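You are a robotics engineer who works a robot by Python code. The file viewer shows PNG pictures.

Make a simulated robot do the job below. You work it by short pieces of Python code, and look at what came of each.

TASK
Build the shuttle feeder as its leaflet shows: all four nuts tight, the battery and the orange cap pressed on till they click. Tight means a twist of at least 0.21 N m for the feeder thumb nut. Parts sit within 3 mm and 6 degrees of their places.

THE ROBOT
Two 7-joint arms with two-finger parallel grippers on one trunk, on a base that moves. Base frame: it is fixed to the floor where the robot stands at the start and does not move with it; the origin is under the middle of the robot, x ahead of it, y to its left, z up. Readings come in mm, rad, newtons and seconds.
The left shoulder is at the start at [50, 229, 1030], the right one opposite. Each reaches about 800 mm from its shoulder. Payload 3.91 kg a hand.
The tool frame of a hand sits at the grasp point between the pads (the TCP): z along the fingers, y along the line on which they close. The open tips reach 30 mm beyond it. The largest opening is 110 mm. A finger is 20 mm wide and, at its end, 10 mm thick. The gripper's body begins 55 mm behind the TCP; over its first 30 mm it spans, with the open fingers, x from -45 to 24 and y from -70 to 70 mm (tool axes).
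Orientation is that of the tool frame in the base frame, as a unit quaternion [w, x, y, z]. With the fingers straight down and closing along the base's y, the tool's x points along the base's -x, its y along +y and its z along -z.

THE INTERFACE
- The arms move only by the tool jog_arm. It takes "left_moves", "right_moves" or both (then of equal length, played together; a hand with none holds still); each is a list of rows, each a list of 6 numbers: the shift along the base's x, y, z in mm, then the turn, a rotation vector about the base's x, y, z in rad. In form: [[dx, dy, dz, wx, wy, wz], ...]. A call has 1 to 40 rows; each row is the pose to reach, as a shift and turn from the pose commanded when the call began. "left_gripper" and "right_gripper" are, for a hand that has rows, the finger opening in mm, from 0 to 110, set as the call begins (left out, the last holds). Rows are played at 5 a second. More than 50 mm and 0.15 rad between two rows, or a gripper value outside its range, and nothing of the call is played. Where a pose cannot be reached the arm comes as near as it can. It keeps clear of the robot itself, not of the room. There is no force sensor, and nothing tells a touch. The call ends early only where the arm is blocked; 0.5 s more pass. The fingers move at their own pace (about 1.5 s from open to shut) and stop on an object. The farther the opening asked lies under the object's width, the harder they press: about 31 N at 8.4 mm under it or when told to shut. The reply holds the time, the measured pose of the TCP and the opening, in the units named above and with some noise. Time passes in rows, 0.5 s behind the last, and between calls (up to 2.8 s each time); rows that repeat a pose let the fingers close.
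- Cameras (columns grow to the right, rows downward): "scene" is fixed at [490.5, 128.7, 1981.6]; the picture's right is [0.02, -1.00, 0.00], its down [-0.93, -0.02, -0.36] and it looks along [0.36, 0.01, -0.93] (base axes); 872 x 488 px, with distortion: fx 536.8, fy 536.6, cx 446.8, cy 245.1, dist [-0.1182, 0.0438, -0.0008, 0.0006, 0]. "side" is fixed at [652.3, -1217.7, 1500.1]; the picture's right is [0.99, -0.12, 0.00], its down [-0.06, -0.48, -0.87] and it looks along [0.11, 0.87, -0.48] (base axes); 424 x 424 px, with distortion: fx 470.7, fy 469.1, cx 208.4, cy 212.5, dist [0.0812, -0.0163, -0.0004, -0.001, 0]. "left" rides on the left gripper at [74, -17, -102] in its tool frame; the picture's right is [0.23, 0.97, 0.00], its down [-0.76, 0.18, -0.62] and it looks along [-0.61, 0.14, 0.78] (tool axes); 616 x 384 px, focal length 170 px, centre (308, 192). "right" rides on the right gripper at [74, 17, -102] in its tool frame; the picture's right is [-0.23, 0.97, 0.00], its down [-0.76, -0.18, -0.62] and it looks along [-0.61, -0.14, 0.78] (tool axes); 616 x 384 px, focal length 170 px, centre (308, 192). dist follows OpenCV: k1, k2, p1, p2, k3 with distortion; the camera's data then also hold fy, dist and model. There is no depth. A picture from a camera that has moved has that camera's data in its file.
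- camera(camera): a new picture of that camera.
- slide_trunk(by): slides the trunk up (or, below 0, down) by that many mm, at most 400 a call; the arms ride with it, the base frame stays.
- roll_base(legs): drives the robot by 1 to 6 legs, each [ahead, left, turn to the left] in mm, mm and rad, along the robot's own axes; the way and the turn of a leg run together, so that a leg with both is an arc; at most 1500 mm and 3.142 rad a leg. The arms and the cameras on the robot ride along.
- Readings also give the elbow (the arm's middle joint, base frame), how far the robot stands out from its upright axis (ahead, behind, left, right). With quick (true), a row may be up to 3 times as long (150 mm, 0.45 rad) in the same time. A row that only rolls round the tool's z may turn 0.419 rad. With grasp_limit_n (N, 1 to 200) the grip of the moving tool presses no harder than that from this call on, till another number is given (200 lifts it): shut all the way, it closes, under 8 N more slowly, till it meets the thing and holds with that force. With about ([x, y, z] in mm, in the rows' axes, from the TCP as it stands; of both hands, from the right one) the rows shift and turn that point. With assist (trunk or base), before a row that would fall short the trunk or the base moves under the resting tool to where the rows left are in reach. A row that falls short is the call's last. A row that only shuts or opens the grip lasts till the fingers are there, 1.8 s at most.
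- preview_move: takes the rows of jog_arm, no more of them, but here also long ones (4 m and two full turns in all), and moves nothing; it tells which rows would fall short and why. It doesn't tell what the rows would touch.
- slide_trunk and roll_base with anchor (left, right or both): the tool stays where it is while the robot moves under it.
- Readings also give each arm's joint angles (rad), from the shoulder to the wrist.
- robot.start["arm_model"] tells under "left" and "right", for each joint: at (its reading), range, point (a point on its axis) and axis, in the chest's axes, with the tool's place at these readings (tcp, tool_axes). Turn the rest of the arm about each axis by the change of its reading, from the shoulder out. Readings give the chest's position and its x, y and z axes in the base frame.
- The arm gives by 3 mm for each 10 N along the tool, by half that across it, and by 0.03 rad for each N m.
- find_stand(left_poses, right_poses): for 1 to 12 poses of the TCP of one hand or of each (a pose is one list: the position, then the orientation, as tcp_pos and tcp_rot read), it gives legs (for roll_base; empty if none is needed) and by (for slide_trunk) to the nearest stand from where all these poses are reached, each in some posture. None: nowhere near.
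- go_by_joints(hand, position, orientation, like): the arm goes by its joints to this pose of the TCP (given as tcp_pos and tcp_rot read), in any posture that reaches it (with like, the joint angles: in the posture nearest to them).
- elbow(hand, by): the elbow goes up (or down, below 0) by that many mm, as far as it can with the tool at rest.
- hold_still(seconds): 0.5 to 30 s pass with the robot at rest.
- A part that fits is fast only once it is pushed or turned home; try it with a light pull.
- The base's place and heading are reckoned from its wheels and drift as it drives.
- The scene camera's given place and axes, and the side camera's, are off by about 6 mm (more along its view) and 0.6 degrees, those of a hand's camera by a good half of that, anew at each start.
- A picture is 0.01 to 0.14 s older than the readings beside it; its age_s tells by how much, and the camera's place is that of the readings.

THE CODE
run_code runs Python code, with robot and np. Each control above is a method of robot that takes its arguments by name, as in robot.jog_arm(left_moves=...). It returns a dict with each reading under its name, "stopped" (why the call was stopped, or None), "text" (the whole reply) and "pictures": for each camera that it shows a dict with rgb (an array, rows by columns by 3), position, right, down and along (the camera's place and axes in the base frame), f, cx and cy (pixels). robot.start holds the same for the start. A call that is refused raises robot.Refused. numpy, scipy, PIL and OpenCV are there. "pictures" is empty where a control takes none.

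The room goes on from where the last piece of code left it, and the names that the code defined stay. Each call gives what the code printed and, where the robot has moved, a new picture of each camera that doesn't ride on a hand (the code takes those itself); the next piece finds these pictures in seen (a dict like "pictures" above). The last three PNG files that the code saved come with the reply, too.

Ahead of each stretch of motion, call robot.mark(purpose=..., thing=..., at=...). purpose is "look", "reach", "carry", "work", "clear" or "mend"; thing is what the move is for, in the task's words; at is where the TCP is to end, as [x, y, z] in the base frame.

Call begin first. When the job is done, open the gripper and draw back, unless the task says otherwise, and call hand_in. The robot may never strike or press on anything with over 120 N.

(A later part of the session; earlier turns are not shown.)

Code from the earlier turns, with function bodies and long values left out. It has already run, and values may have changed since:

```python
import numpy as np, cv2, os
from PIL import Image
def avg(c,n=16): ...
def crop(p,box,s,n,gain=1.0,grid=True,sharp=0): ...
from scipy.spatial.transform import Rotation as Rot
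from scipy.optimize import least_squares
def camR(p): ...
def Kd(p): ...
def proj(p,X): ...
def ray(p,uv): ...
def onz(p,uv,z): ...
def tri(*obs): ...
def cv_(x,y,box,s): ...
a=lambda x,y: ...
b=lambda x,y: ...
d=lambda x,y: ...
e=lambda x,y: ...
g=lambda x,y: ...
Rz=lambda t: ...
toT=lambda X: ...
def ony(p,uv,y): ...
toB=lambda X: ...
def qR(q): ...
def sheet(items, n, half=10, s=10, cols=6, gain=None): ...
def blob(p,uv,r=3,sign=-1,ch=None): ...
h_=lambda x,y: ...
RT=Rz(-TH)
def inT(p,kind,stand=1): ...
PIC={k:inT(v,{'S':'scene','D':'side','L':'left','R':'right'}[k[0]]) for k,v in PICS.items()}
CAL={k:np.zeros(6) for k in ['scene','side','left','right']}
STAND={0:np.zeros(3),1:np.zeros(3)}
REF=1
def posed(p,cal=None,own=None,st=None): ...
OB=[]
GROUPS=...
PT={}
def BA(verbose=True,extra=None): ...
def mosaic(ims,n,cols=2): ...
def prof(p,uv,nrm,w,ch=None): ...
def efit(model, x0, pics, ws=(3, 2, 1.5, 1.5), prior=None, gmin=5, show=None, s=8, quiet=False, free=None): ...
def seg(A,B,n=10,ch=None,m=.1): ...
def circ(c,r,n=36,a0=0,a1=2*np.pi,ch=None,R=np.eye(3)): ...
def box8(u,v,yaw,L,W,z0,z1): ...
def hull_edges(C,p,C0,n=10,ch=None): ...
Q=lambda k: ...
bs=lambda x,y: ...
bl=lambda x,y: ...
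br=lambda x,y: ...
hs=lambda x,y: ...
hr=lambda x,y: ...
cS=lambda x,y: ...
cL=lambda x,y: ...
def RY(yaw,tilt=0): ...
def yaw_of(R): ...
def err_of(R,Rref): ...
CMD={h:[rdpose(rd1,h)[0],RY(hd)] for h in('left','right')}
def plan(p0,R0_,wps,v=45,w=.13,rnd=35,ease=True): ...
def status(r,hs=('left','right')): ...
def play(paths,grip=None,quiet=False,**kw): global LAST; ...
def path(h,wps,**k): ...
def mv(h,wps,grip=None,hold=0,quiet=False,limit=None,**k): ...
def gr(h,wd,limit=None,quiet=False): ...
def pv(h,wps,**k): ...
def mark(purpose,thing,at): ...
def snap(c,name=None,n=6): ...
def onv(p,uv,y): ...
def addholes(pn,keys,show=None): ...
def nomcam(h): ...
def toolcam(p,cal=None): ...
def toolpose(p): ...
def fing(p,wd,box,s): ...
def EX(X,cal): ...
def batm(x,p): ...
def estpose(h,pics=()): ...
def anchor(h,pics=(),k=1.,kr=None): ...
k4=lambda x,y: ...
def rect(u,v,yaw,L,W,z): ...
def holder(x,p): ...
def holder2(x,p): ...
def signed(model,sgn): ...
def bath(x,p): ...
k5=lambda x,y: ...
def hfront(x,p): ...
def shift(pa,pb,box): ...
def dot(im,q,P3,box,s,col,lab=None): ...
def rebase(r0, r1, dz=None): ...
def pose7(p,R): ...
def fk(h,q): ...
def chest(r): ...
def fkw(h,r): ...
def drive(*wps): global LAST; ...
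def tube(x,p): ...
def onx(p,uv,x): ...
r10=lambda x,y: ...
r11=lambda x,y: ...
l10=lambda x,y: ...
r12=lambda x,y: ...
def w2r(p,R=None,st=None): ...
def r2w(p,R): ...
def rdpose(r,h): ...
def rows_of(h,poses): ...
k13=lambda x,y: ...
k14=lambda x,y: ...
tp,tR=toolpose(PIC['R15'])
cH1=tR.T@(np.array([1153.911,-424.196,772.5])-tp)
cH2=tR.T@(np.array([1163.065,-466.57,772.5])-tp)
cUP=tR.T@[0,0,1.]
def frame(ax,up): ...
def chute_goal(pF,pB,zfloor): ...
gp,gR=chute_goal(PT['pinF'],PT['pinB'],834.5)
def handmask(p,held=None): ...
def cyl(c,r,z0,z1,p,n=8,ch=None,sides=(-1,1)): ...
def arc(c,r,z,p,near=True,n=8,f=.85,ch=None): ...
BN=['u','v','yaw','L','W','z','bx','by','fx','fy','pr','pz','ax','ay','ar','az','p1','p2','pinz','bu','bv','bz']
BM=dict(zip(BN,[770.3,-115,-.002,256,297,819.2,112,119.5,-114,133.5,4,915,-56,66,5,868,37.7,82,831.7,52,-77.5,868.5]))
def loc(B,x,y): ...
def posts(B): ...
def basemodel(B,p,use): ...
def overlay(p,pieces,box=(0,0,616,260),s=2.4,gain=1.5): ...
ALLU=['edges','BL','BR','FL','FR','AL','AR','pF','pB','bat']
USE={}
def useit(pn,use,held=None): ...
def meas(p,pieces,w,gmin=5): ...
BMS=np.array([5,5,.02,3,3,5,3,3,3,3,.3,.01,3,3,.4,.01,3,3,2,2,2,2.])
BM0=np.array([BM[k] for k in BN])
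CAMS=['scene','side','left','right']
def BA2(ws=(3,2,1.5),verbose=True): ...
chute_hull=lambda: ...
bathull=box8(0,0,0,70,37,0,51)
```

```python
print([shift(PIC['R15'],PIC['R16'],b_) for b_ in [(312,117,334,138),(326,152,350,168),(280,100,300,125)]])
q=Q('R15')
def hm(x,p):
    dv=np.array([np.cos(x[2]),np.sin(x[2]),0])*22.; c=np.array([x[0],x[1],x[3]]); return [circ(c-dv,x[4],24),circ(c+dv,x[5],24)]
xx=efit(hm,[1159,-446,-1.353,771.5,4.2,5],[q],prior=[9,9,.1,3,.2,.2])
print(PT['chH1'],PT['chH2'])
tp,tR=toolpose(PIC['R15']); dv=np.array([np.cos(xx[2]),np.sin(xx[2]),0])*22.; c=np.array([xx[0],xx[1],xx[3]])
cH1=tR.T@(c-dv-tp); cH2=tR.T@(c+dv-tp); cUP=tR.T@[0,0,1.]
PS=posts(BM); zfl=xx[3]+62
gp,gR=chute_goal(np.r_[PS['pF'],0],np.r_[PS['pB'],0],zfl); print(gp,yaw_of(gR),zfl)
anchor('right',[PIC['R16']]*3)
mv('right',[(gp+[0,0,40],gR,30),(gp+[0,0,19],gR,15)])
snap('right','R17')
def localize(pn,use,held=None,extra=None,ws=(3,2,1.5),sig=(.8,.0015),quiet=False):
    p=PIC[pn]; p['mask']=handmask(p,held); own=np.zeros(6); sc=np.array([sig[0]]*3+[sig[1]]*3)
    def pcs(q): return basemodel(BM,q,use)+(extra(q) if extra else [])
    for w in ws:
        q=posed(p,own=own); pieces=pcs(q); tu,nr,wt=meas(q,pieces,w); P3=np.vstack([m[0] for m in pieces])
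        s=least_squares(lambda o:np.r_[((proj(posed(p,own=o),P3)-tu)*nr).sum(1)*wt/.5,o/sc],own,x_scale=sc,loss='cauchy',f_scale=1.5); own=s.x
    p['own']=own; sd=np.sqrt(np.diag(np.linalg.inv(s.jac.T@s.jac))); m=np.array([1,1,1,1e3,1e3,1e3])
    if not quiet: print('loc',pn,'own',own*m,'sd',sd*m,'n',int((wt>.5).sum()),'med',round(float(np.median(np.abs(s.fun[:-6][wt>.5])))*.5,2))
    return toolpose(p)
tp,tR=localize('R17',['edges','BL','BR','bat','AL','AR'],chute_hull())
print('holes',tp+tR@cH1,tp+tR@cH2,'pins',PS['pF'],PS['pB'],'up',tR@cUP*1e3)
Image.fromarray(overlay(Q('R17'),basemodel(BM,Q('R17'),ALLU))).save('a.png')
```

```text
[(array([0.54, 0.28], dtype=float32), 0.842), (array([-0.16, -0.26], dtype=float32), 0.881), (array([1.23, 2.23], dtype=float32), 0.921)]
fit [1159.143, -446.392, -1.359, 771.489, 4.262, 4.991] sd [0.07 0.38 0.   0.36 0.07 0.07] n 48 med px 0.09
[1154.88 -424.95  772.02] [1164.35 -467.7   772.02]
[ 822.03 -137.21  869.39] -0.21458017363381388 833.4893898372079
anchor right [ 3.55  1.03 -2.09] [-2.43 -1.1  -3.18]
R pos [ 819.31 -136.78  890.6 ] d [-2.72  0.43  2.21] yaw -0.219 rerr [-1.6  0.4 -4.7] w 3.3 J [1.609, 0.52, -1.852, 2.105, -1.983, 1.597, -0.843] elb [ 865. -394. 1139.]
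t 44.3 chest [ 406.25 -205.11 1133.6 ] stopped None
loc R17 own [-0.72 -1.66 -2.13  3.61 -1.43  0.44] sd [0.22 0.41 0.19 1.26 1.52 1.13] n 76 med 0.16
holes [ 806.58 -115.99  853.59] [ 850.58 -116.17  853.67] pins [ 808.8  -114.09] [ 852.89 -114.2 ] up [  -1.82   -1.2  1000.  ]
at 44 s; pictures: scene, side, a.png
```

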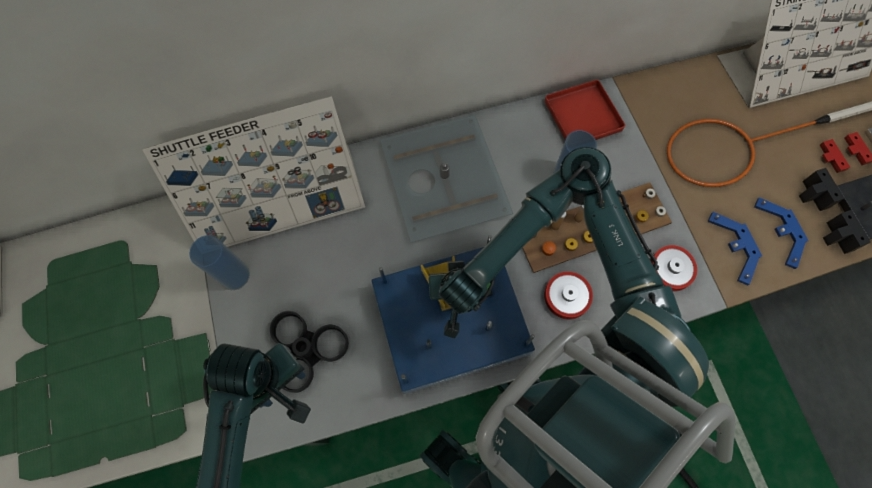

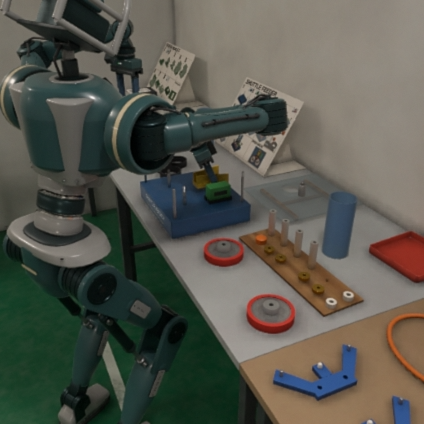

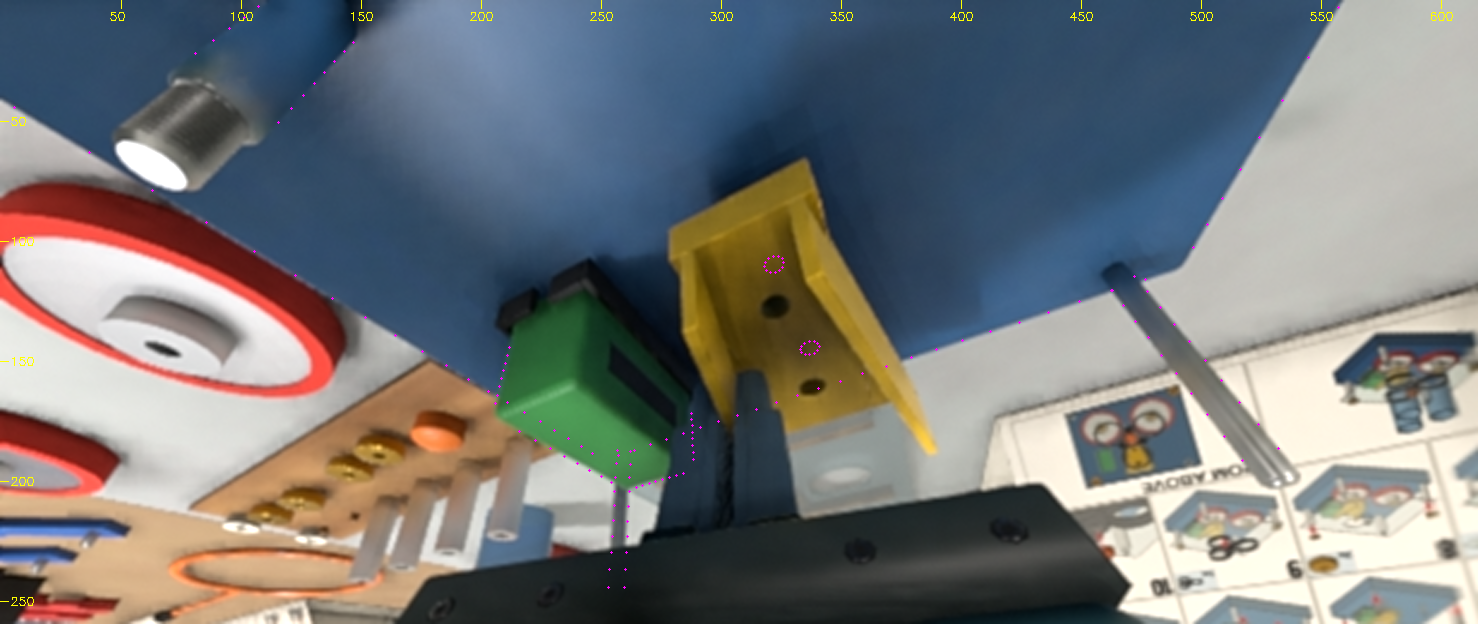

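```python
useit('R17',['edges','BL','BR','bat','AR'],chute_hull())
BA2(ws=(2,1.5),verbose=False)
print({k:np.round(PIC[k]['own']*[1,1,1,1e3,1e3,1e3],1).tolist() for k in PIC if 'own' in PIC[k]})
xx=efit(hm,xx,[Q('R15')],prior=[9,9,.1,3,.2,.2])
tp,tR=toolpose(PIC['R15']); dv=np.array([np.cos(xx[2]),np.sin(xx[2]),0])*22.; c=np.array([xx[0],xx[1],xx[3]])
cH1=tR.T@(c-dv-tp); cH2=tR.T@(c+dv-tp); cUP=tR.T@[0,0,1.]; Fc=frame(cH2-cH1,cUP)
for pn in ['R15','R16','R17']:
    tq=toolcam(PIC[pn]); tq.pop('mask',None)
    efit(lambda x,p:[circ(cH1+Fc@[x[0],x[1],0],x[4],24,R=Fc),circ(cH2+Fc@[x[2],x[3],0],x[5],24,R=Fc)],[0,0,0,0,4.2,5],[tq],prior=[3,3,3,3,.2,.2])
PS=posts(BM); tp,tR=toolpose(PIC['R17'])
print('holes',tp+tR@cH1,tp+tR@cH2,'pins',PS['pF'],PS['pB'],'up',tR@cUP*1e3)
Image.fromarray(overlay(Q('R17'),basemodel(BM,Q('R17'),ALLU),(0,0,320,240),4.5)).save('a.png')
```

```text
scene [-8.57  1.39  7.67  1.64 -4.94 -6.48] [2.35 3.   1.3  2.47 1.9  1.21]
side [ 1.18  5.39  2.73  0.53 -2.51  0.51] [3.05 3.85 2.41 2.67 2.13 2.57]
left [ 1.   -3.08  0.25  6.   -0.44  3.94] [0.24 0.26 0.43 1.25 1.1  1.09]
right [ 1.43 -0.6   0.91  6.77 -4.53  2.6 ] [0.25 0.25 0.44 1.17 1.21 1.03]
stand {0: array([ 0.38,  1.57, -1.98]), 1: array([0., 0., 0.]), 2: array([0.31, 0.56, 0.76]), 3: array([-0.32,  1.04,  3.49]), 4: array([-0.41,  1.17,  5.62])}
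{'u': 771.695, 'v': -113.922, 'yaw': -0.003, 'L': 256.916, 'W': 298.848, 'z': 818.814, 'bx': 112.141, 'by': 120.052, 'fx': -113.513, 'fy': 133.777, 'pr': 3.769, 'pz': 915.0, 'ax': -55.875, 'ay': 65.804, 'ar': 4.948, 'az': 868.0, 'p1': 37.085, 'p2': 81.194, 'pinz': 832.305, 'bu': 51.703, 'bv': -77.868, 'bz': 870.653}
{'BL': array([884.16,   5.83]), 'BR': array([ 883.51, -234.28]), 'FL': array([658.55,  20.16]), 'FR': array([ 657.82, -247.39]), 'AL': array([716.  , -47.97]), 'AR': array([ 715.64, -179.57]), 'pF': array([ 808.78, -114.02]), 'pB': array([ 852.89, -114.14])}
{'L0': [0.3, -0.6, 0.1, -0.2, -0.6, -0.3], 'R0': [-0.3, 0.6, 0.2, 0.8, 0.1, 1.1], 'L1': [0.3, 0.6, 1.2, -0.5, -1.1, 1.1], 'R1': [0.1, 0.6, -0.1, -0.7, -1.0, 0.1], 'L2': [0.2, -0.1, 0.1, -0.1, -0.3, 0.1], 'R2': [-0.4, 0.6, -1.5, 0.2, 0.1, 1.1], 'L4': [0.0, -0.9, 0.8, 0.7, -0.1, -3.7], 'L5': [-0.3, -0.3, 0.4, -0.9, 0.2, 0.6], 'L9': [0.1, -0.6, -0.6, 0.1, 0.2, 1.4], 'R10': [-0.7, 0.4, 0.3, 0.1, 0.6, 0.4], 'L10': [0.8, -0.4, -0.2, -0.6, 0.1, 0.8], 'R11': [-0.0, 0.0, 0.4, 0.6, 0.2, 0.0], 'R12': [-0.2, -0.2, 0.8, -1.5, 0.5, -0.9], 'R13': [0.8, 0.8, -0.6, 0.7, -0.4, 0.4], 'R16': [-0.2, 0.1, -0.1, 0.0, -0.0, -0.3], 'R17': [-0.4, -0.7, -1.5, 1.5, -0.3, -0.9]}
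fit [1158.895, -446.644, -1.36, 771.508, 4.265, 4.989] sd [0.07 0.38 0.   0.36 0.07 0.07] n 48 med px 0.09
fit [-0.003, 0.014, 0.003, -0.001, 4.256, 4.988] sd [0.1  0.1  0.13 0.1  0.07 0.07] n 48 med px 0.09
fit [0.14, 0.044, -0.027, -0.037, 4.334, 4.911] sd [0.08 0.07 0.13 0.1  0.05 0.08] n 48 med px 0.06
fit [0.14, 0.06, 0.105, -0.056, 4.303, 4.989] sd [0.08 0.08 0.13 0.1  0.05 0.07] n 48 med px 0.07
holes [ 806.51 -115.68  854.18] [ 850.51 -115.94  854.21] pins [ 808.78 -114.02] [ 852.89 -114.14] up [  -0.66    0.9  1000.  ]
at 44 s; pictures: a.png
```

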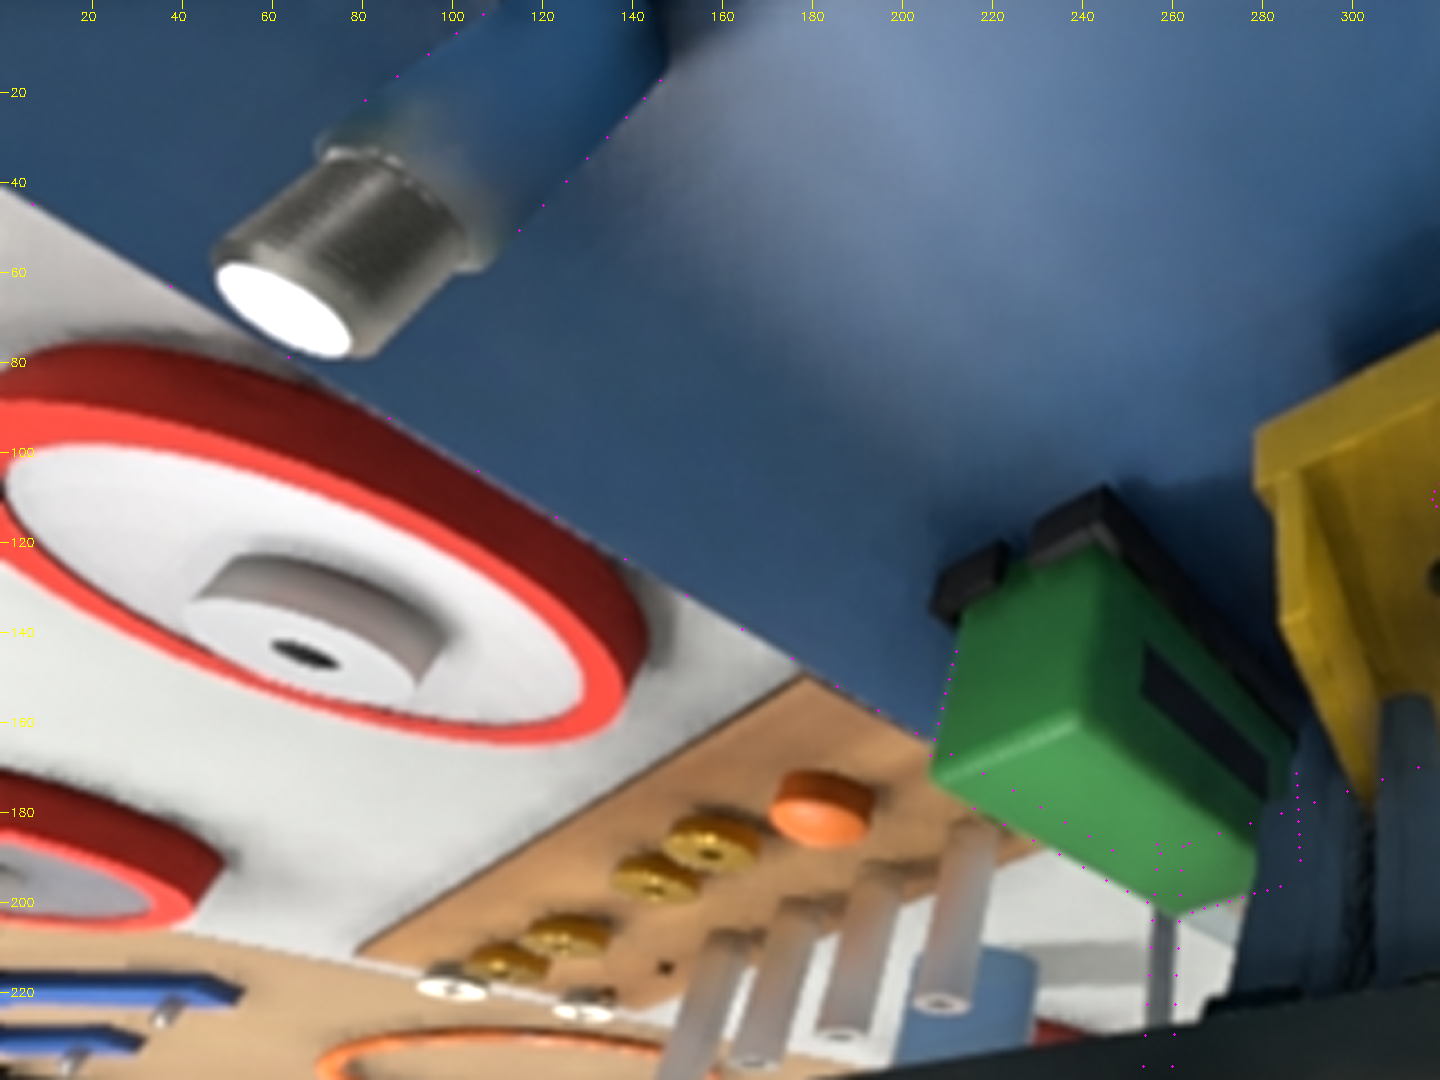

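```python
def setcmd(h,p,R=None):
    print('re-anchor',np.array(p)-CMD[h][0]); CMD[h]=[np.array(p,float),CMD[h][1] if R is None else R]
gp,gR=chute_goal(np.r_[PS['pF'],0],np.r_[PS['pB'],0],833.6)
setcmd('right',tp,tR)
mv('right',[(gp+[0,0,16],gR,4)],hold=1)
snap('right','R18')
tp,tR=localize('R18',['edges','BL','BR','bat','AR'],chute_hull())
print('holes',tp+tR@cH1,tp+tR@cH2,'pins',PS['pF'],PS['pB'],'up',tR@cUP*1e3)
```

```text
re-anchor [-2.36 -1.61  1.7 ]
R pos [ 820.87 -137.43  886.  ] d [-1.22 -0.29  0.52] yaw -0.209 rerr [ 5.7 -4.   5.2] w 3.3 J [1.6, 0.522, -1.859, 2.101, -2.002, 1.583, -0.848] elb [ 861. -394. 1136.]
t 45.2 chest [ 406.25 -205.11 1133.6 ] stopped None
loc R18 own [-0.31 -0.54 -1.4   0.86 -0.13  1.23] sd [0.16 0.33 0.16 0.95 1.13 1.  ] n 81 med 0.15
holes [ 807.99 -113.97  849.38] [ 851.99 -113.81  849.56] pins [ 808.78 -114.02] [ 852.89 -114.14] up [ -4.2   -6.39 999.97]
at 45 s; pictures: scene, side
```

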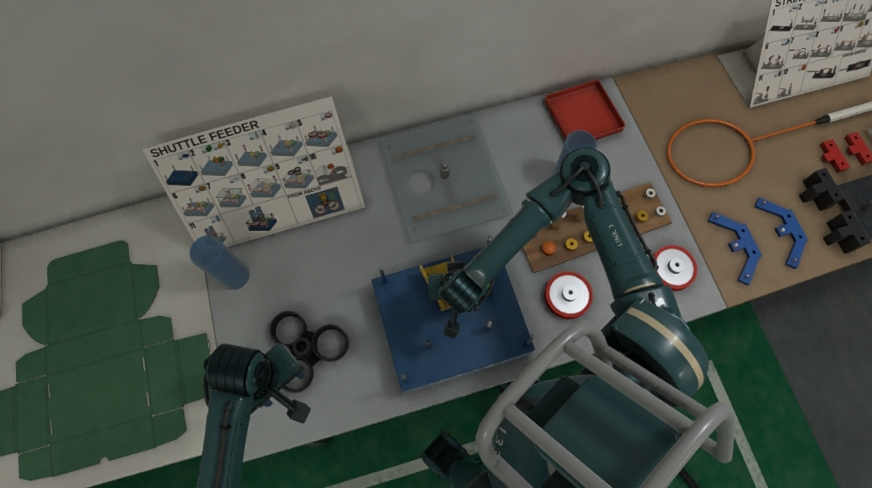

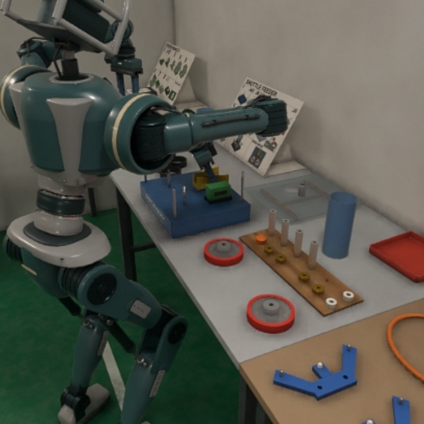

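```python
mv('right',[(gp+[0.7,0,13],None,3),(gp+[0.7,0,-1],None,5)],rnd=1)
snap('right','R19')
tp,tR=localize('R19',['edges','BL','BR','bat','AR'],chute_hull())
print('holes',tp+tR@cH1,tp+tR@cH2,'pins',PS['pF'],PS['pB'],'up',tR@cUP*1e3)
crop(PIC['R19'],(200,50,420,240),5,'a.png',1.5)
```

```text
R pos [ 822.19 -136.91  871.  ] d [-0.6   0.24  2.52] yaw -0.208 rerr [ 4.  -1.1  6.7] w 3.3 J [1.573, 0.515, -1.88, 2.08, -2.035, 1.562, -0.848] elb [ 862. -391. 1131.]
t 46.6 chest [ 405.94 -205.43 1133.7 ] stopped None
loc R19 own [-0.61 -0.72 -1.39  1.93  0.95  0.59] sd [0.16 0.34 0.18 0.98 1.31 1.05] n 72 med 0.18
holes [ 809.33 -114.25  834.47] [ 853.33 -114.12  834.54] pins [ 808.78 -114.02] [ 852.89 -114.14] up [ -1.47  -4.77 999.99]
at 47 s; pictures: scene, side, a.png
```

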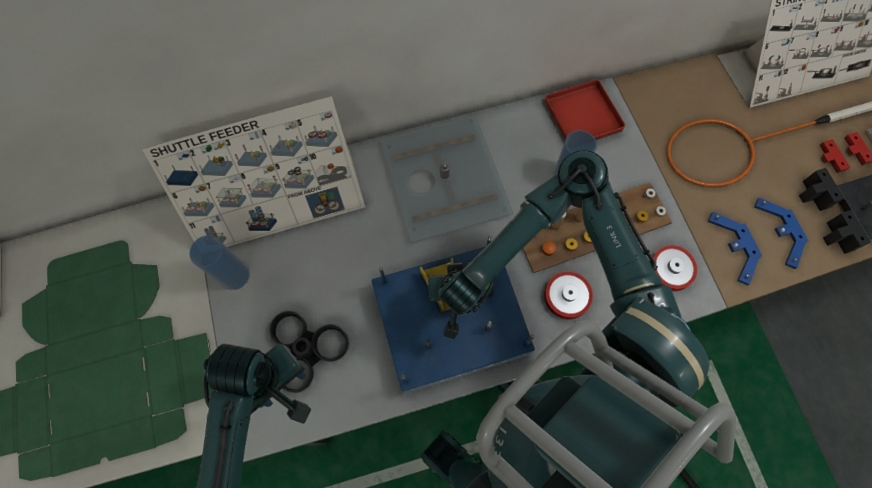

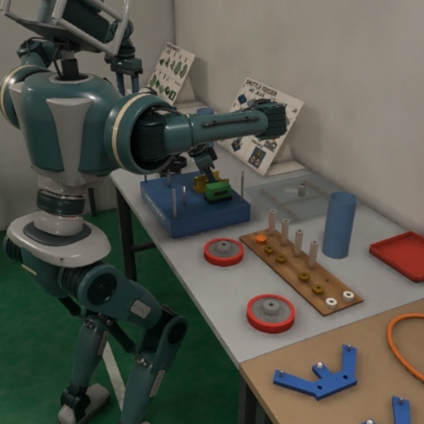

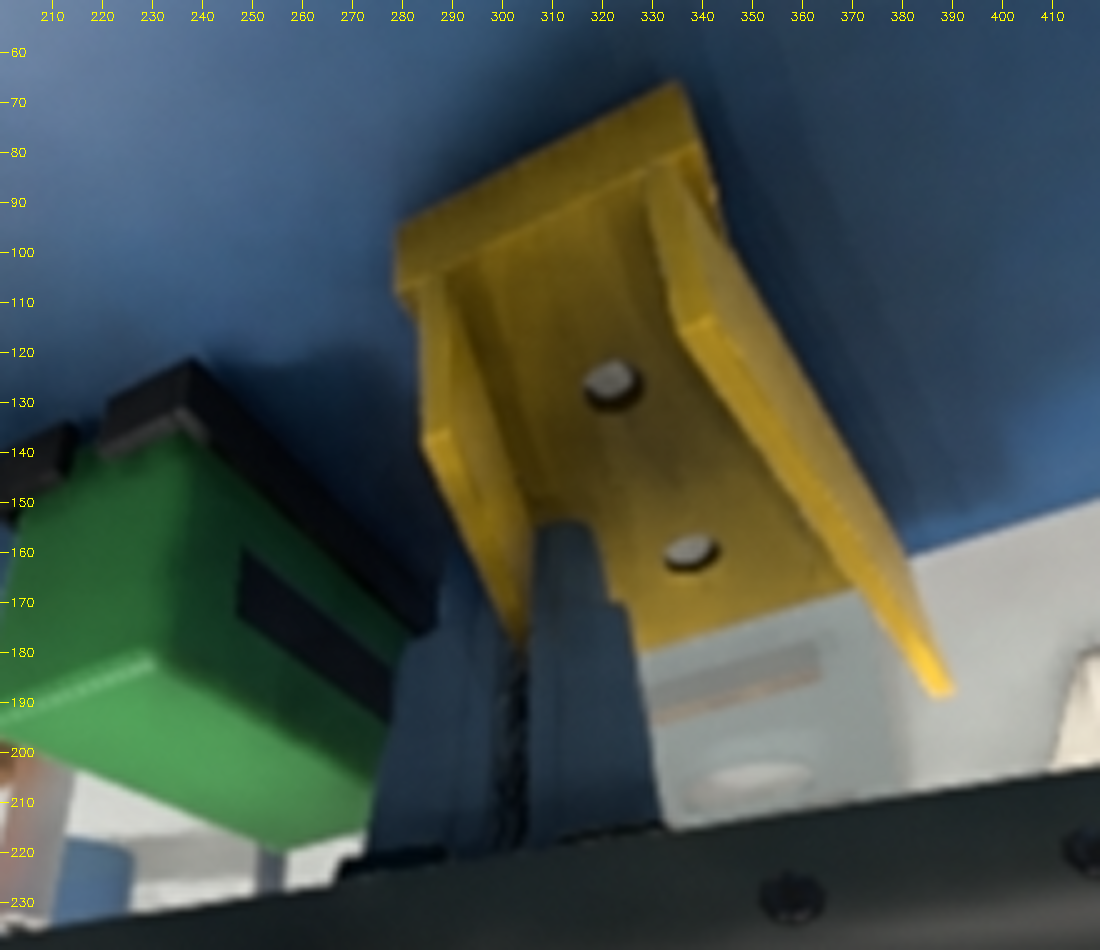

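```python
mark('clear','chute',[850,-170,1000])
p0=CMD['right'][0]+[0,0,1.5]
play({'right':[(p0,CMD['right'][1])]*2+plan(p0,CMD['right'][1],[(p0+[-8,2,60],None),([860,-180,1000],RY(-.15))],rnd=40)},{'right':18})
mark('reach','spacer',[850,-330,1000])
def chest(r): return r2w(RT@np.array(r['chest position']),RT@np.array(r['chest axes']).T)
drive((404,-175,0.06))
STAND[5]=STAND[4].copy(); CUR=5
snap('right','R20'); snap('left','L20'); snap('scene','S20',12); snap('side','D20',12)
crop(PIC['R20'],(0,0,616,260),2.4,'a.png',1.4)
```

```text
R pos [ 859.72 -179.72  998.9 ] d [-0.28  0.28 -1.1 ] yaw -0.144 rerr [8.2 0.1 5.8] w 18.3 J [1.754, 0.822, -1.602, 1.953, -1.417, 1.609, -1.408] elb [ 842. -487. 1170.]
t 48.8 chest [ 407.13 -204.34 1132.7 ] stopped None
legs [[4.305382193460312, 28.172081391371957, -0.39356214549529533]]
L pos [ 807.9   115.66 1084.4 ] d [0.05 0.4  0.  ] yaw 0.050 rerr [-1.1  1.7  0.5] w 59.9 J [1.848, 0.969, -1.464, 1.834, 1.819, -1.847, 0.883] elb [ 604.  316. 1185.]
R pos [ 832.51 -320.47  999.9 ] d [-0.28  0.28 -1.1 ] yaw -0.525 rerr [ 9.1 -4.1  5.8] w 18.3 J [1.754, 0.822, -1.604, 1.955, -1.419, 1.609, -1.407] elb [ 707. -599. 1171.]
t 50.6 chest [ 404.36 -176.76 1132.6 ] stopped None
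heading 0.07565086740533196
at 51 s; pictures: scene, side, a.png
```

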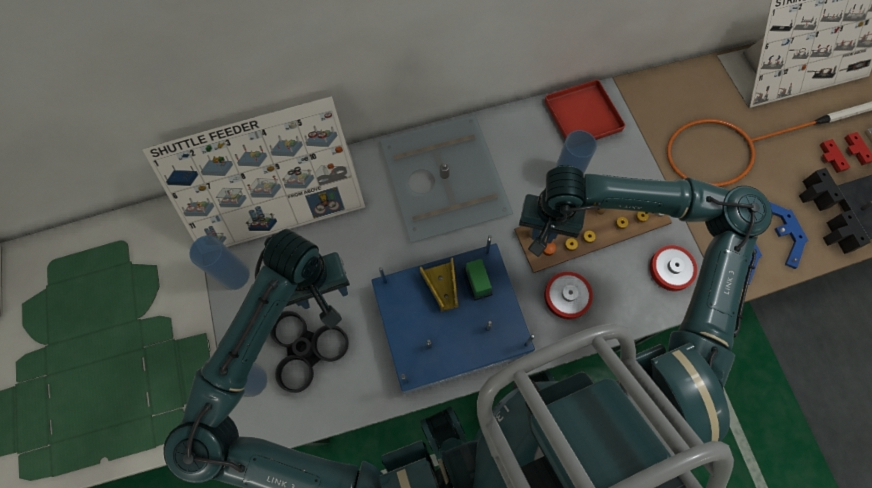

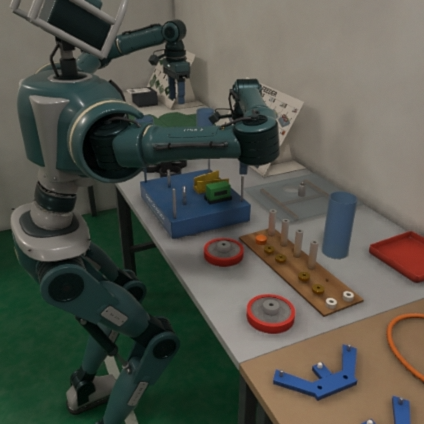

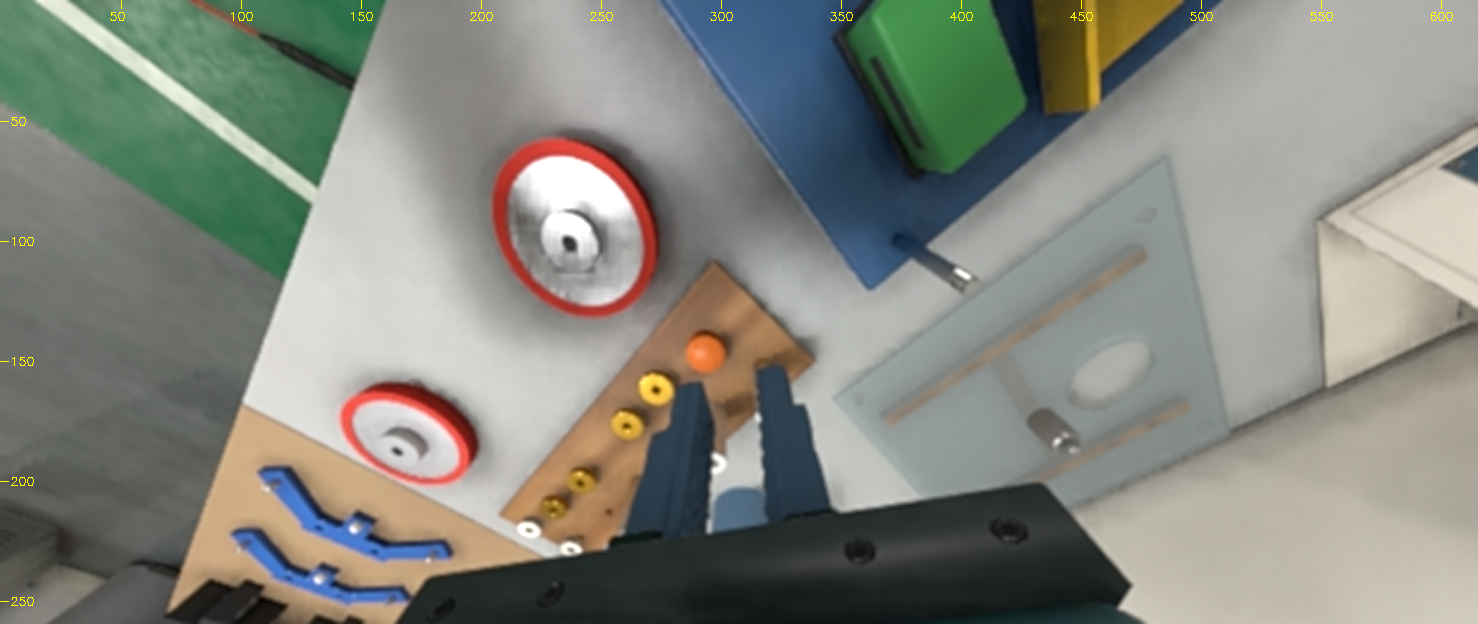

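```python
def reBA(**k):
    old={h:w2r(*CMD[h]) for h in CMD}; BA2(**k)
    for h in CMD: CMD[h]=list(r2w(*old[h]))
addholes('R20',['wh1','wh2','n1','n2','w1','w2'],'c.png')
for k,pn,xy in [('dk3','R20',(834,398)),('dk4','R20',(1166,156)),('bd2','R20',(714,260)),('tFR','R20',(242,403))]: OB.append([k,pn,np.array(h_(*xy)),.6])
useit('R20',['edges','BR','bat']); useit('L20',['edges','BL'])
reBA(ws=(3,2,1.5),verbose=False)
CMD['right']=[CMD['right'][0]+[-.3,0,-.3],Rot.from_rotvec(np.array([5.5,-2,5.5])*1e-3).as_matrix()@CMD['right'][1]]
for k in ['sp1','sp2','sp3','sp4','w1','w2','wh1','wh2','n1','n2','n3','n4']: print(k,PT[k])
c=PT['sp2']
efit(lambda x,p:[circ([x[0],x[1],x[2]],x[3],24),circ([x[0],x[1],x[2]],x[4],16)],[*c,9,4.5],[Q('R2'),Q('R10'),Q('R11'),Q('R12'),Q('S0')],show='a.png')
Image.fromarray(overlay(Q('L20'),basemodel(BM,Q('L20'),ALLU))).save('b.png')
PS=posts(BM)
for nm,yw_ in [('BL',-.3),('BR',-.5),('FL',.3),('FR',.5)]:
    pv('right',[([913,-367,900],RY(-.5)),([913,-367,845],None),([913,-367,1020],None),(np.r_[PS[nm],1020],RY(yw_)),(np.r_[PS[nm],902],None)])
```

```text
scene [-8.59  0.97  7.28  1.98 -4.93 -6.24] [2.33 2.99 1.27 2.46 1.88 1.18]
side [ 1.23  5.31  2.02  0.66 -2.49  0.6 ] [3.03 3.8  2.37 2.64 2.11 2.54]
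left [ 0.93 -3.09  0.25  6.01 -0.91  4.09] [0.23 0.25 0.43 1.22 1.08 1.05]
right [ 1.37 -0.54  0.87  6.4  -4.8   2.33] [0.25 0.25 0.43 1.12 1.17 0.99]
stand {0: array([ 0.32,  1.62, -2.27]), 1: array([0., 0., 0.]), 2: array([0.33, 0.42, 0.87]), 3: array([-0.18,  0.85,  3.64]), 4: array([-0.34,  1.05,  5.9 ]), 5: array([ 0.73, -0.34, -1.88])}
{'u': 771.683, 'v': -113.905, 'yaw': -0.003, 'L': 256.824, 'W': 298.915, 'z': 818.894, 'bx': 112.209, 'by': 120.143, 'fx': -113.594, 'fy': 133.802, 'pr': 3.771, 'pz': 915.0, 'ax': -55.904, 'ay': 65.807, 'ar': 4.946, 'az': 868.0, 'p1': 37.096, 'p2': 81.223, 'pinz': 832.307, 'bu': 51.782, 'bv': -77.858, 'bz': 870.776}
{'BL': array([884.21,   5.94]), 'BR': array([ 883.58, -234.34]), 'FL': array([658.44,  20.2 ]), 'FR': array([ 657.74, -247.41]), 'AL': array([715.95, -47.95]), 'AR': array([ 715.61, -179.56]), 'pF': array([ 808.78, -114.  ]), 'pB': array([ 852.91, -114.12])}
sp1 [ 913.23 -365.68  844.94]
sp2 [ 916.02 -427.68  844.93]
sp3 [ 918.9  -489.56  844.92]
sp4 [ 921.83 -551.65  844.91]
w1 [ 926.34 -690.87  776.59]
w2 [ 873.58 -695.21  776.6 ]
wh1 [ 743.68 -392.98  792.53]
wh2 [ 729.02 -662.57  792.47]
n1 [ 857.92 -444.19  779.55]
n2 [ 863.47 -493.95  779.44]
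n3 [ 873.16 -586.62  779.48]
n4 [ 874.58 -642.93  779.48]
fit [915.969, -427.714, 844.785, 10.349, 3.505] sd [0.12 0.11 0.37 0.07 0.07] n 200 med px 0.11
every row is in reach
every row is in reach
every row is in reach
every row is in reach
at 51 s; pictures: scene, side, c.png, a.png, b.png
```

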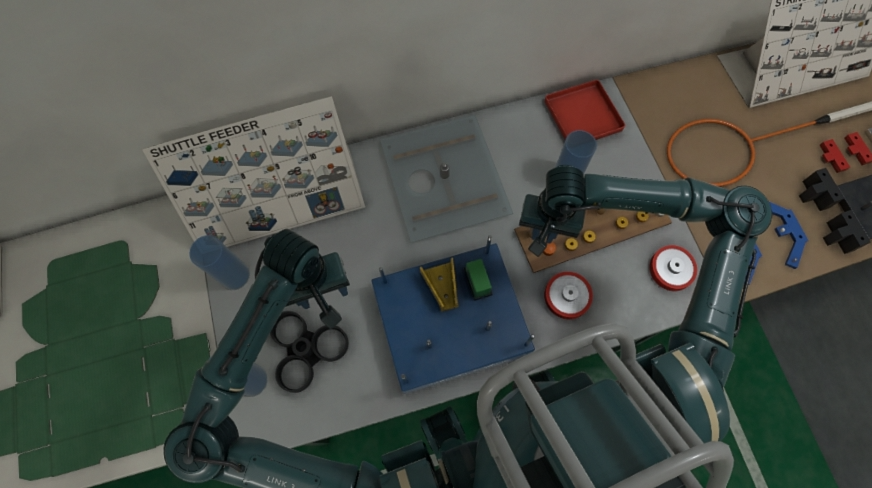

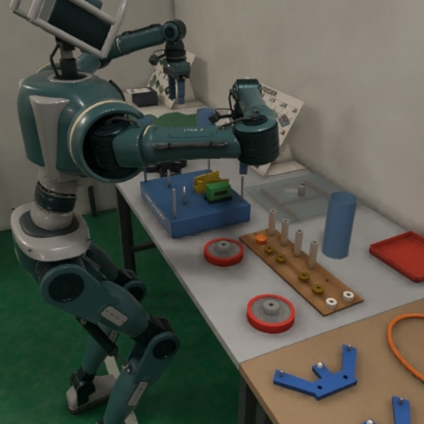

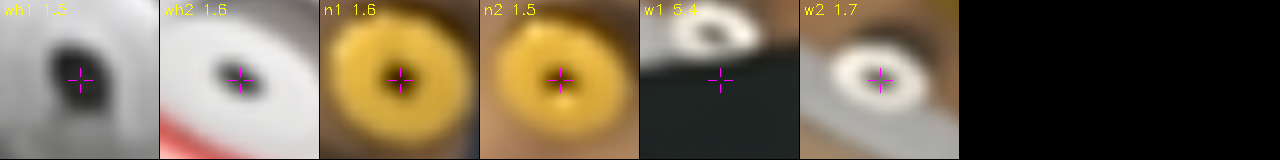

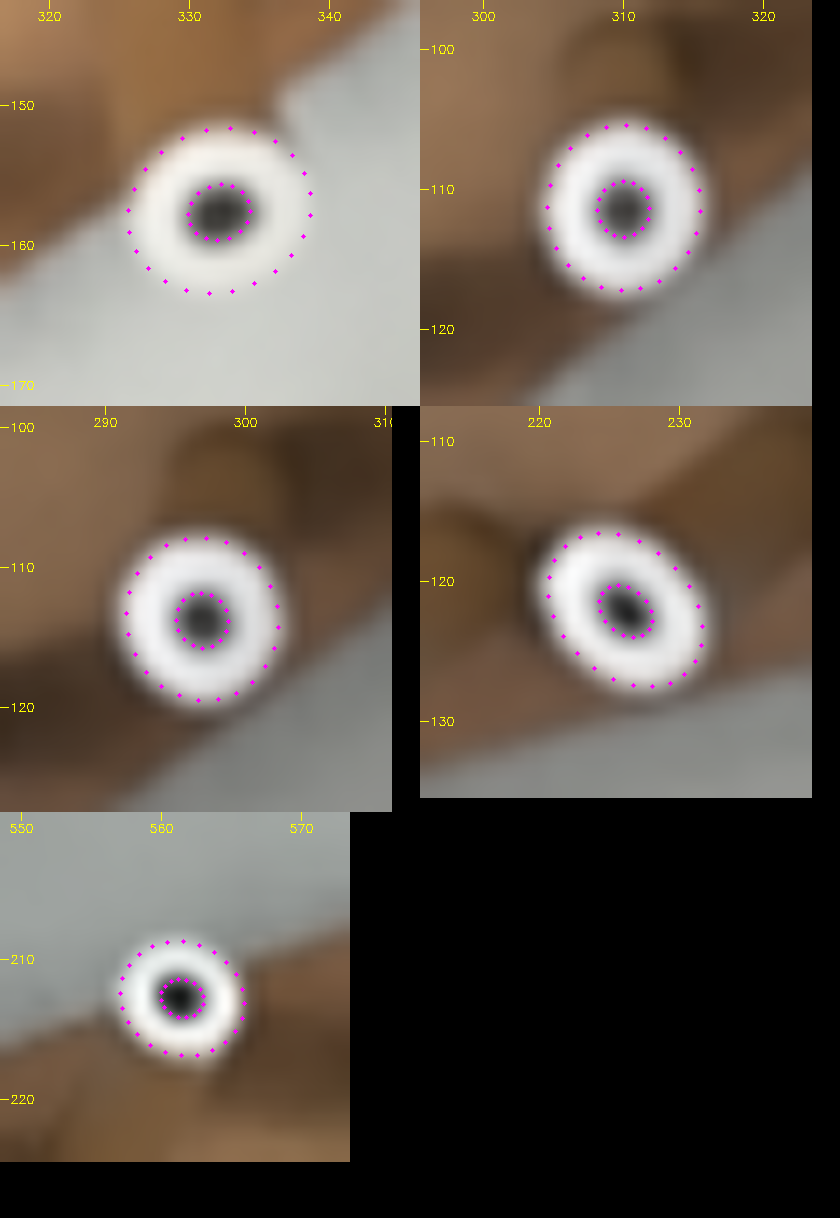

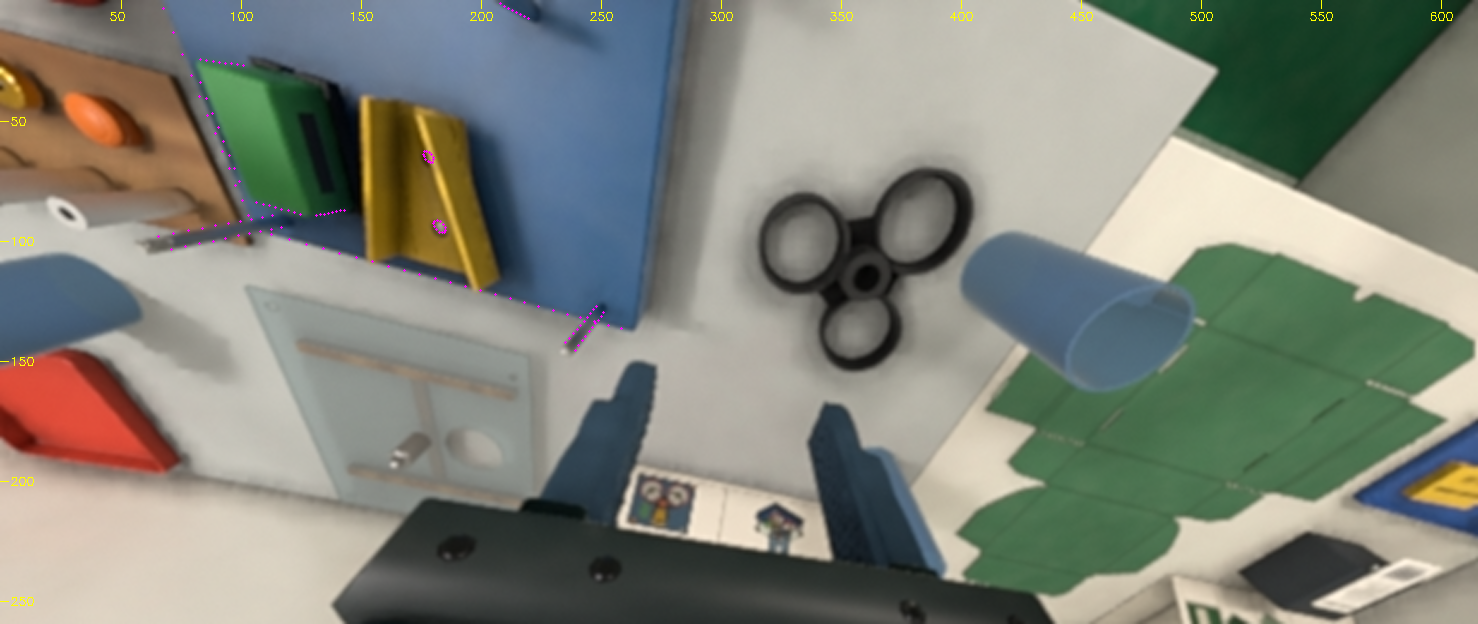

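```python
OB[:]=[o for o in OB if (o[0],o[1]) not in [('w1','R20'),('wh1','R20')]]
NP=[20]
def shot(h='right'):
    NP[0]+=1; pn=h[0].upper()+str(NP[0]); snap(h,pn); return pn
def fit_top(pn,c,r_out,r_in,show=None,held=None):
    q=Q(pn); q['mask']=handmask(PIC[pn],held)
    m=lambda x,p:[circ([x[0],x[1],c[2]],x[2],32)]+([circ([x[0],x[1],c[2]],x[3],20)] if r_in else [])
    x=efit(m,[c[0],c[1],r_out,r_in or 1],[q],ws=(5,3,2,1.5),prior=[9,9,.3,.3],show=show)
    tp,tR=toolpose(PIC[pn]); o=tR.T@(np.r_[x[:2],c[2]]-tp); print('in tool',o,'tcp',tp); return x,o
c=PT['sp1']; mark('reach','spacer',c)
play({'right':path('right',[(c+[-8,5,90],RY(-.5)),(c+[0,0,40],None,30),(c+[0,0,0],None,18)]),'left':path('left',[([790,265,1070],RY(0))],v=30)},{'right':38})
pn=shot(); x,o=fit_top(pn,c,10,4.2,'a.png')
crop(PIC[pn],(200,70,420,240),5,'b.png',1.3)
```

```text
R pos [ 911.47 -364.72  844.1 ] d [-1.76  0.96 -0.84] yaw -0.498 rerr [3.4 2.9 1.9] w 38.3 J [1.47, 0.761, -1.74, 1.593, -1.649, 1.335, -1.728] elb [ 723. -584. 1106.]
L pos [ 792.5   262.46 1070.6 ] d [ 2.5  -2.54  0.6 ] yaw -0.005 rerr [-2.   0.3 -4.6] w 59.9 J [1.787, 1.279, -1.429, 1.717, 1.689, -1.906, 0.391] elb [ 521.  354. 1162.]
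t 52.6 chest [ 404.55 -176.19 1132.5 ] stopped None
fit [914.419, -366.039, 10.116, 4.276] sd [0.06 0.06 0.05 0.06] n 52 med px 0.09
in tool [-2.25 -0.16 -0.03] tcp [ 912.52 -364.83  844.91]
at 53 s; pictures: scene, side, a.png, b.png
```

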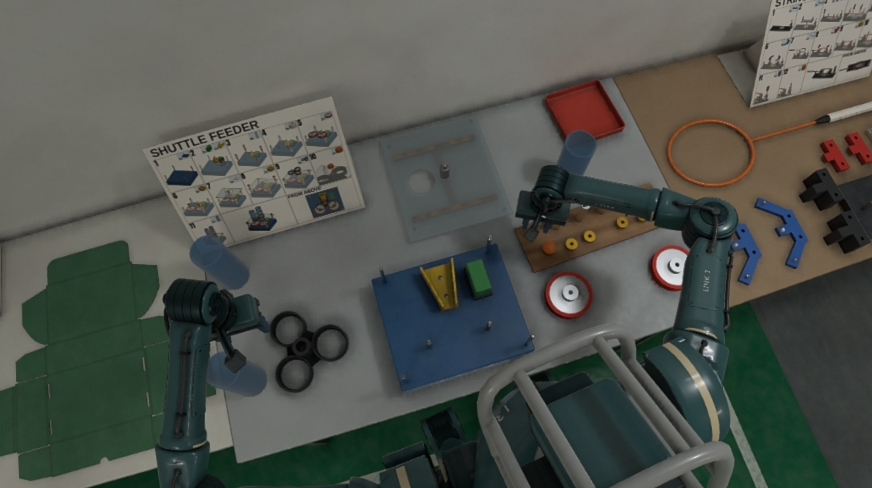

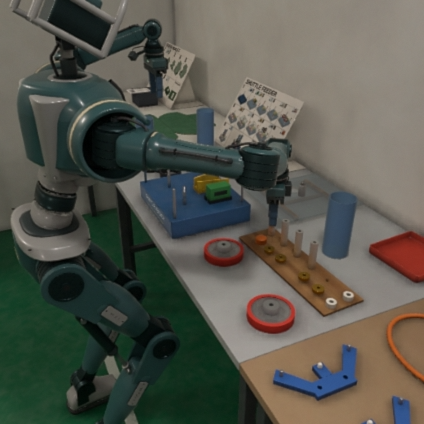

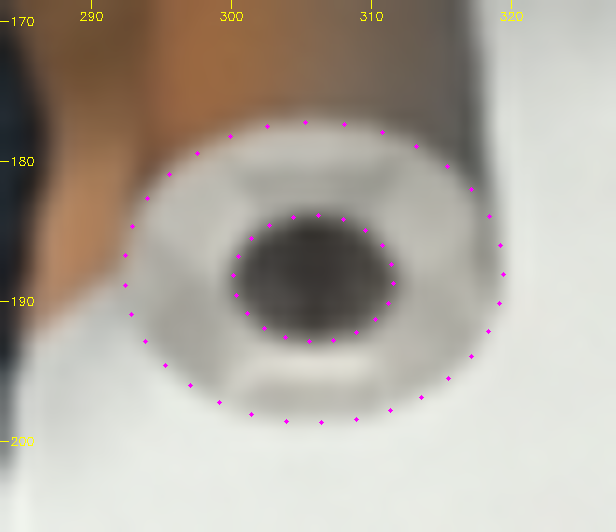

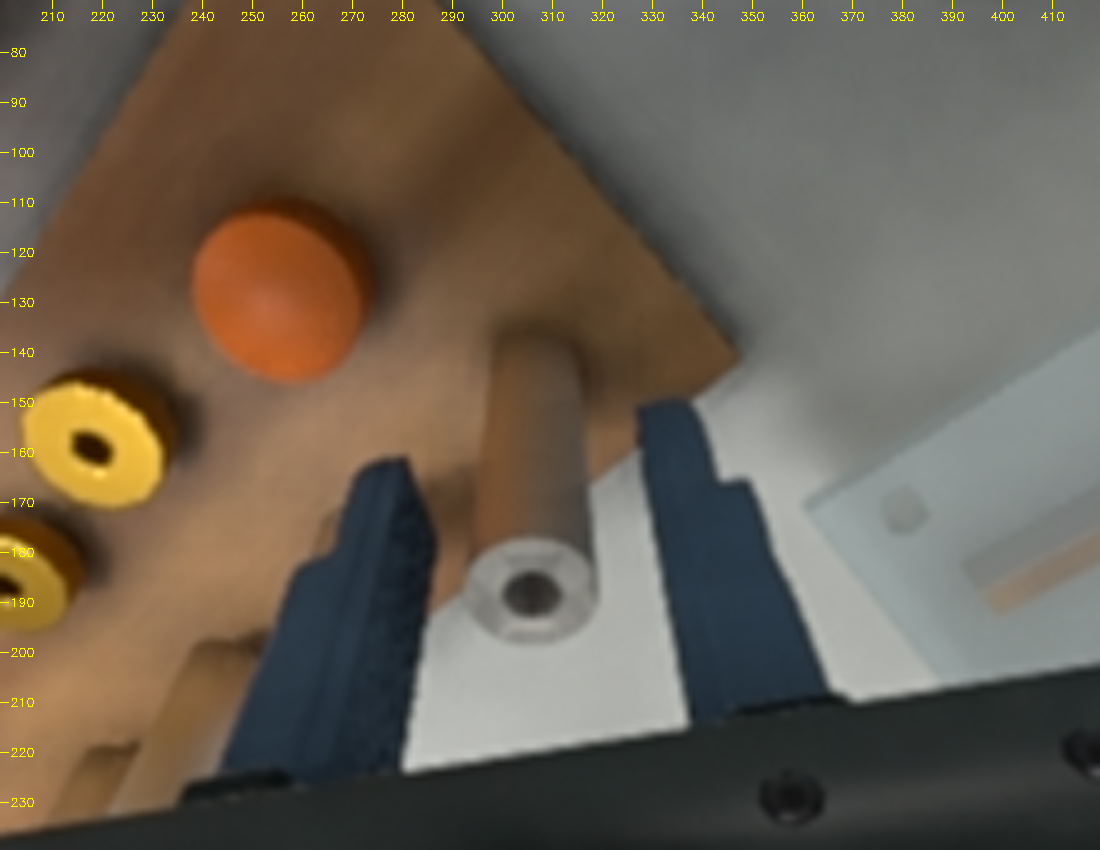

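```python
def loc_circles(pn,items,sig=(.8,.0015),ws=(4,2,1.5),held=None,use=()):
    return localize(pn,list(use),held,extra=lambda q:[circ(PT[k],r_,16) for k,r_ in items],ws=ws,sig=sig)
gr('right',0)
pg=shot()
loc_circles(pg,[('sp1',4.28),('sp1',10.1),('n1',3.7),('n2',3.7)],use=['edges','BR'])
x,o=fit_top(pg,PT['sp1'],10,4.2)
tp,tR=toolpose(PIC[pg]); HT=o.copy(); HU=tR.T@[0,0,1.]; HU[1]=0; print(HU*1e3)
def goal(top,Rt): return np.array(top,float)-Rt@HT
def Rlevel(yaw):
    R=RY(yaw); u=R@HU; u/=np.linalg.norm(u); return Rot.from_rotvec(np.cross(u,[0,0,1.])).as_matrix()@R
Rt=Rlevel(-.3); g_=goal(np.r_[PS['BL'],903],Rt); mark('carry','spacer',g_)
p0=CMD['right'][0]
mv('right',[(p0+[0,0,35],None,20),(p0+[0,10,185],None),(g_+[0,0,135],Rt),(g_+[0,0,112],None,12)],rnd=45)
pn=shot()
crop(PIC[pn],(0,0,616,260),2.4,'a.png',1.4); crop(PIC[pn],(250,90,370,210),9,'b.png',1.4)
```

```text
R pos [ 911.6  -365.28  844.  ] d [-1.63  0.4  -0.94] yaw -0.500 rerr [ 3.4  2.9 -0.1] w 18.9 J [1.47, 0.761, -1.74, 1.593, -1.649, 1.335, -1.728] elb [ 720. -583. 1106.]
t 53.4 chest [ 404.55 -176.19 1132.5 ] stopped None
loc R22 own [-0.45  0.45 -0.75  0.81  0.2  -0.25] sd [0.29 0.27 0.41 1.31 1.45 1.01] n 52 med 0.14
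fit [913.244, -365.677, 9.932, 4.284] sd [0.09 0.09 0.1  0.07] n 26 med px 0.06
in tool [-1.33 -0.28 -1.02] tcp [ 912.2  -364.8   843.92]
[    1.68     0.   -1000.  ]
R pos [ 884.55    6.75 1011.  ] d [ 1.53  0.15 -2.99] yaw -0.296 rerr [-1.2  2.8  4.1] w 18.9 J [1.723, -0.358, -1.571, 0.702, -1.433, 1.646, -1.712] elb [ 740. -258. 1174.]
t 57.2 chest [ 404.55 -176.19 1133.  ] stopped None
at 57 s; pictures: scene, side, a.png, b.png
```

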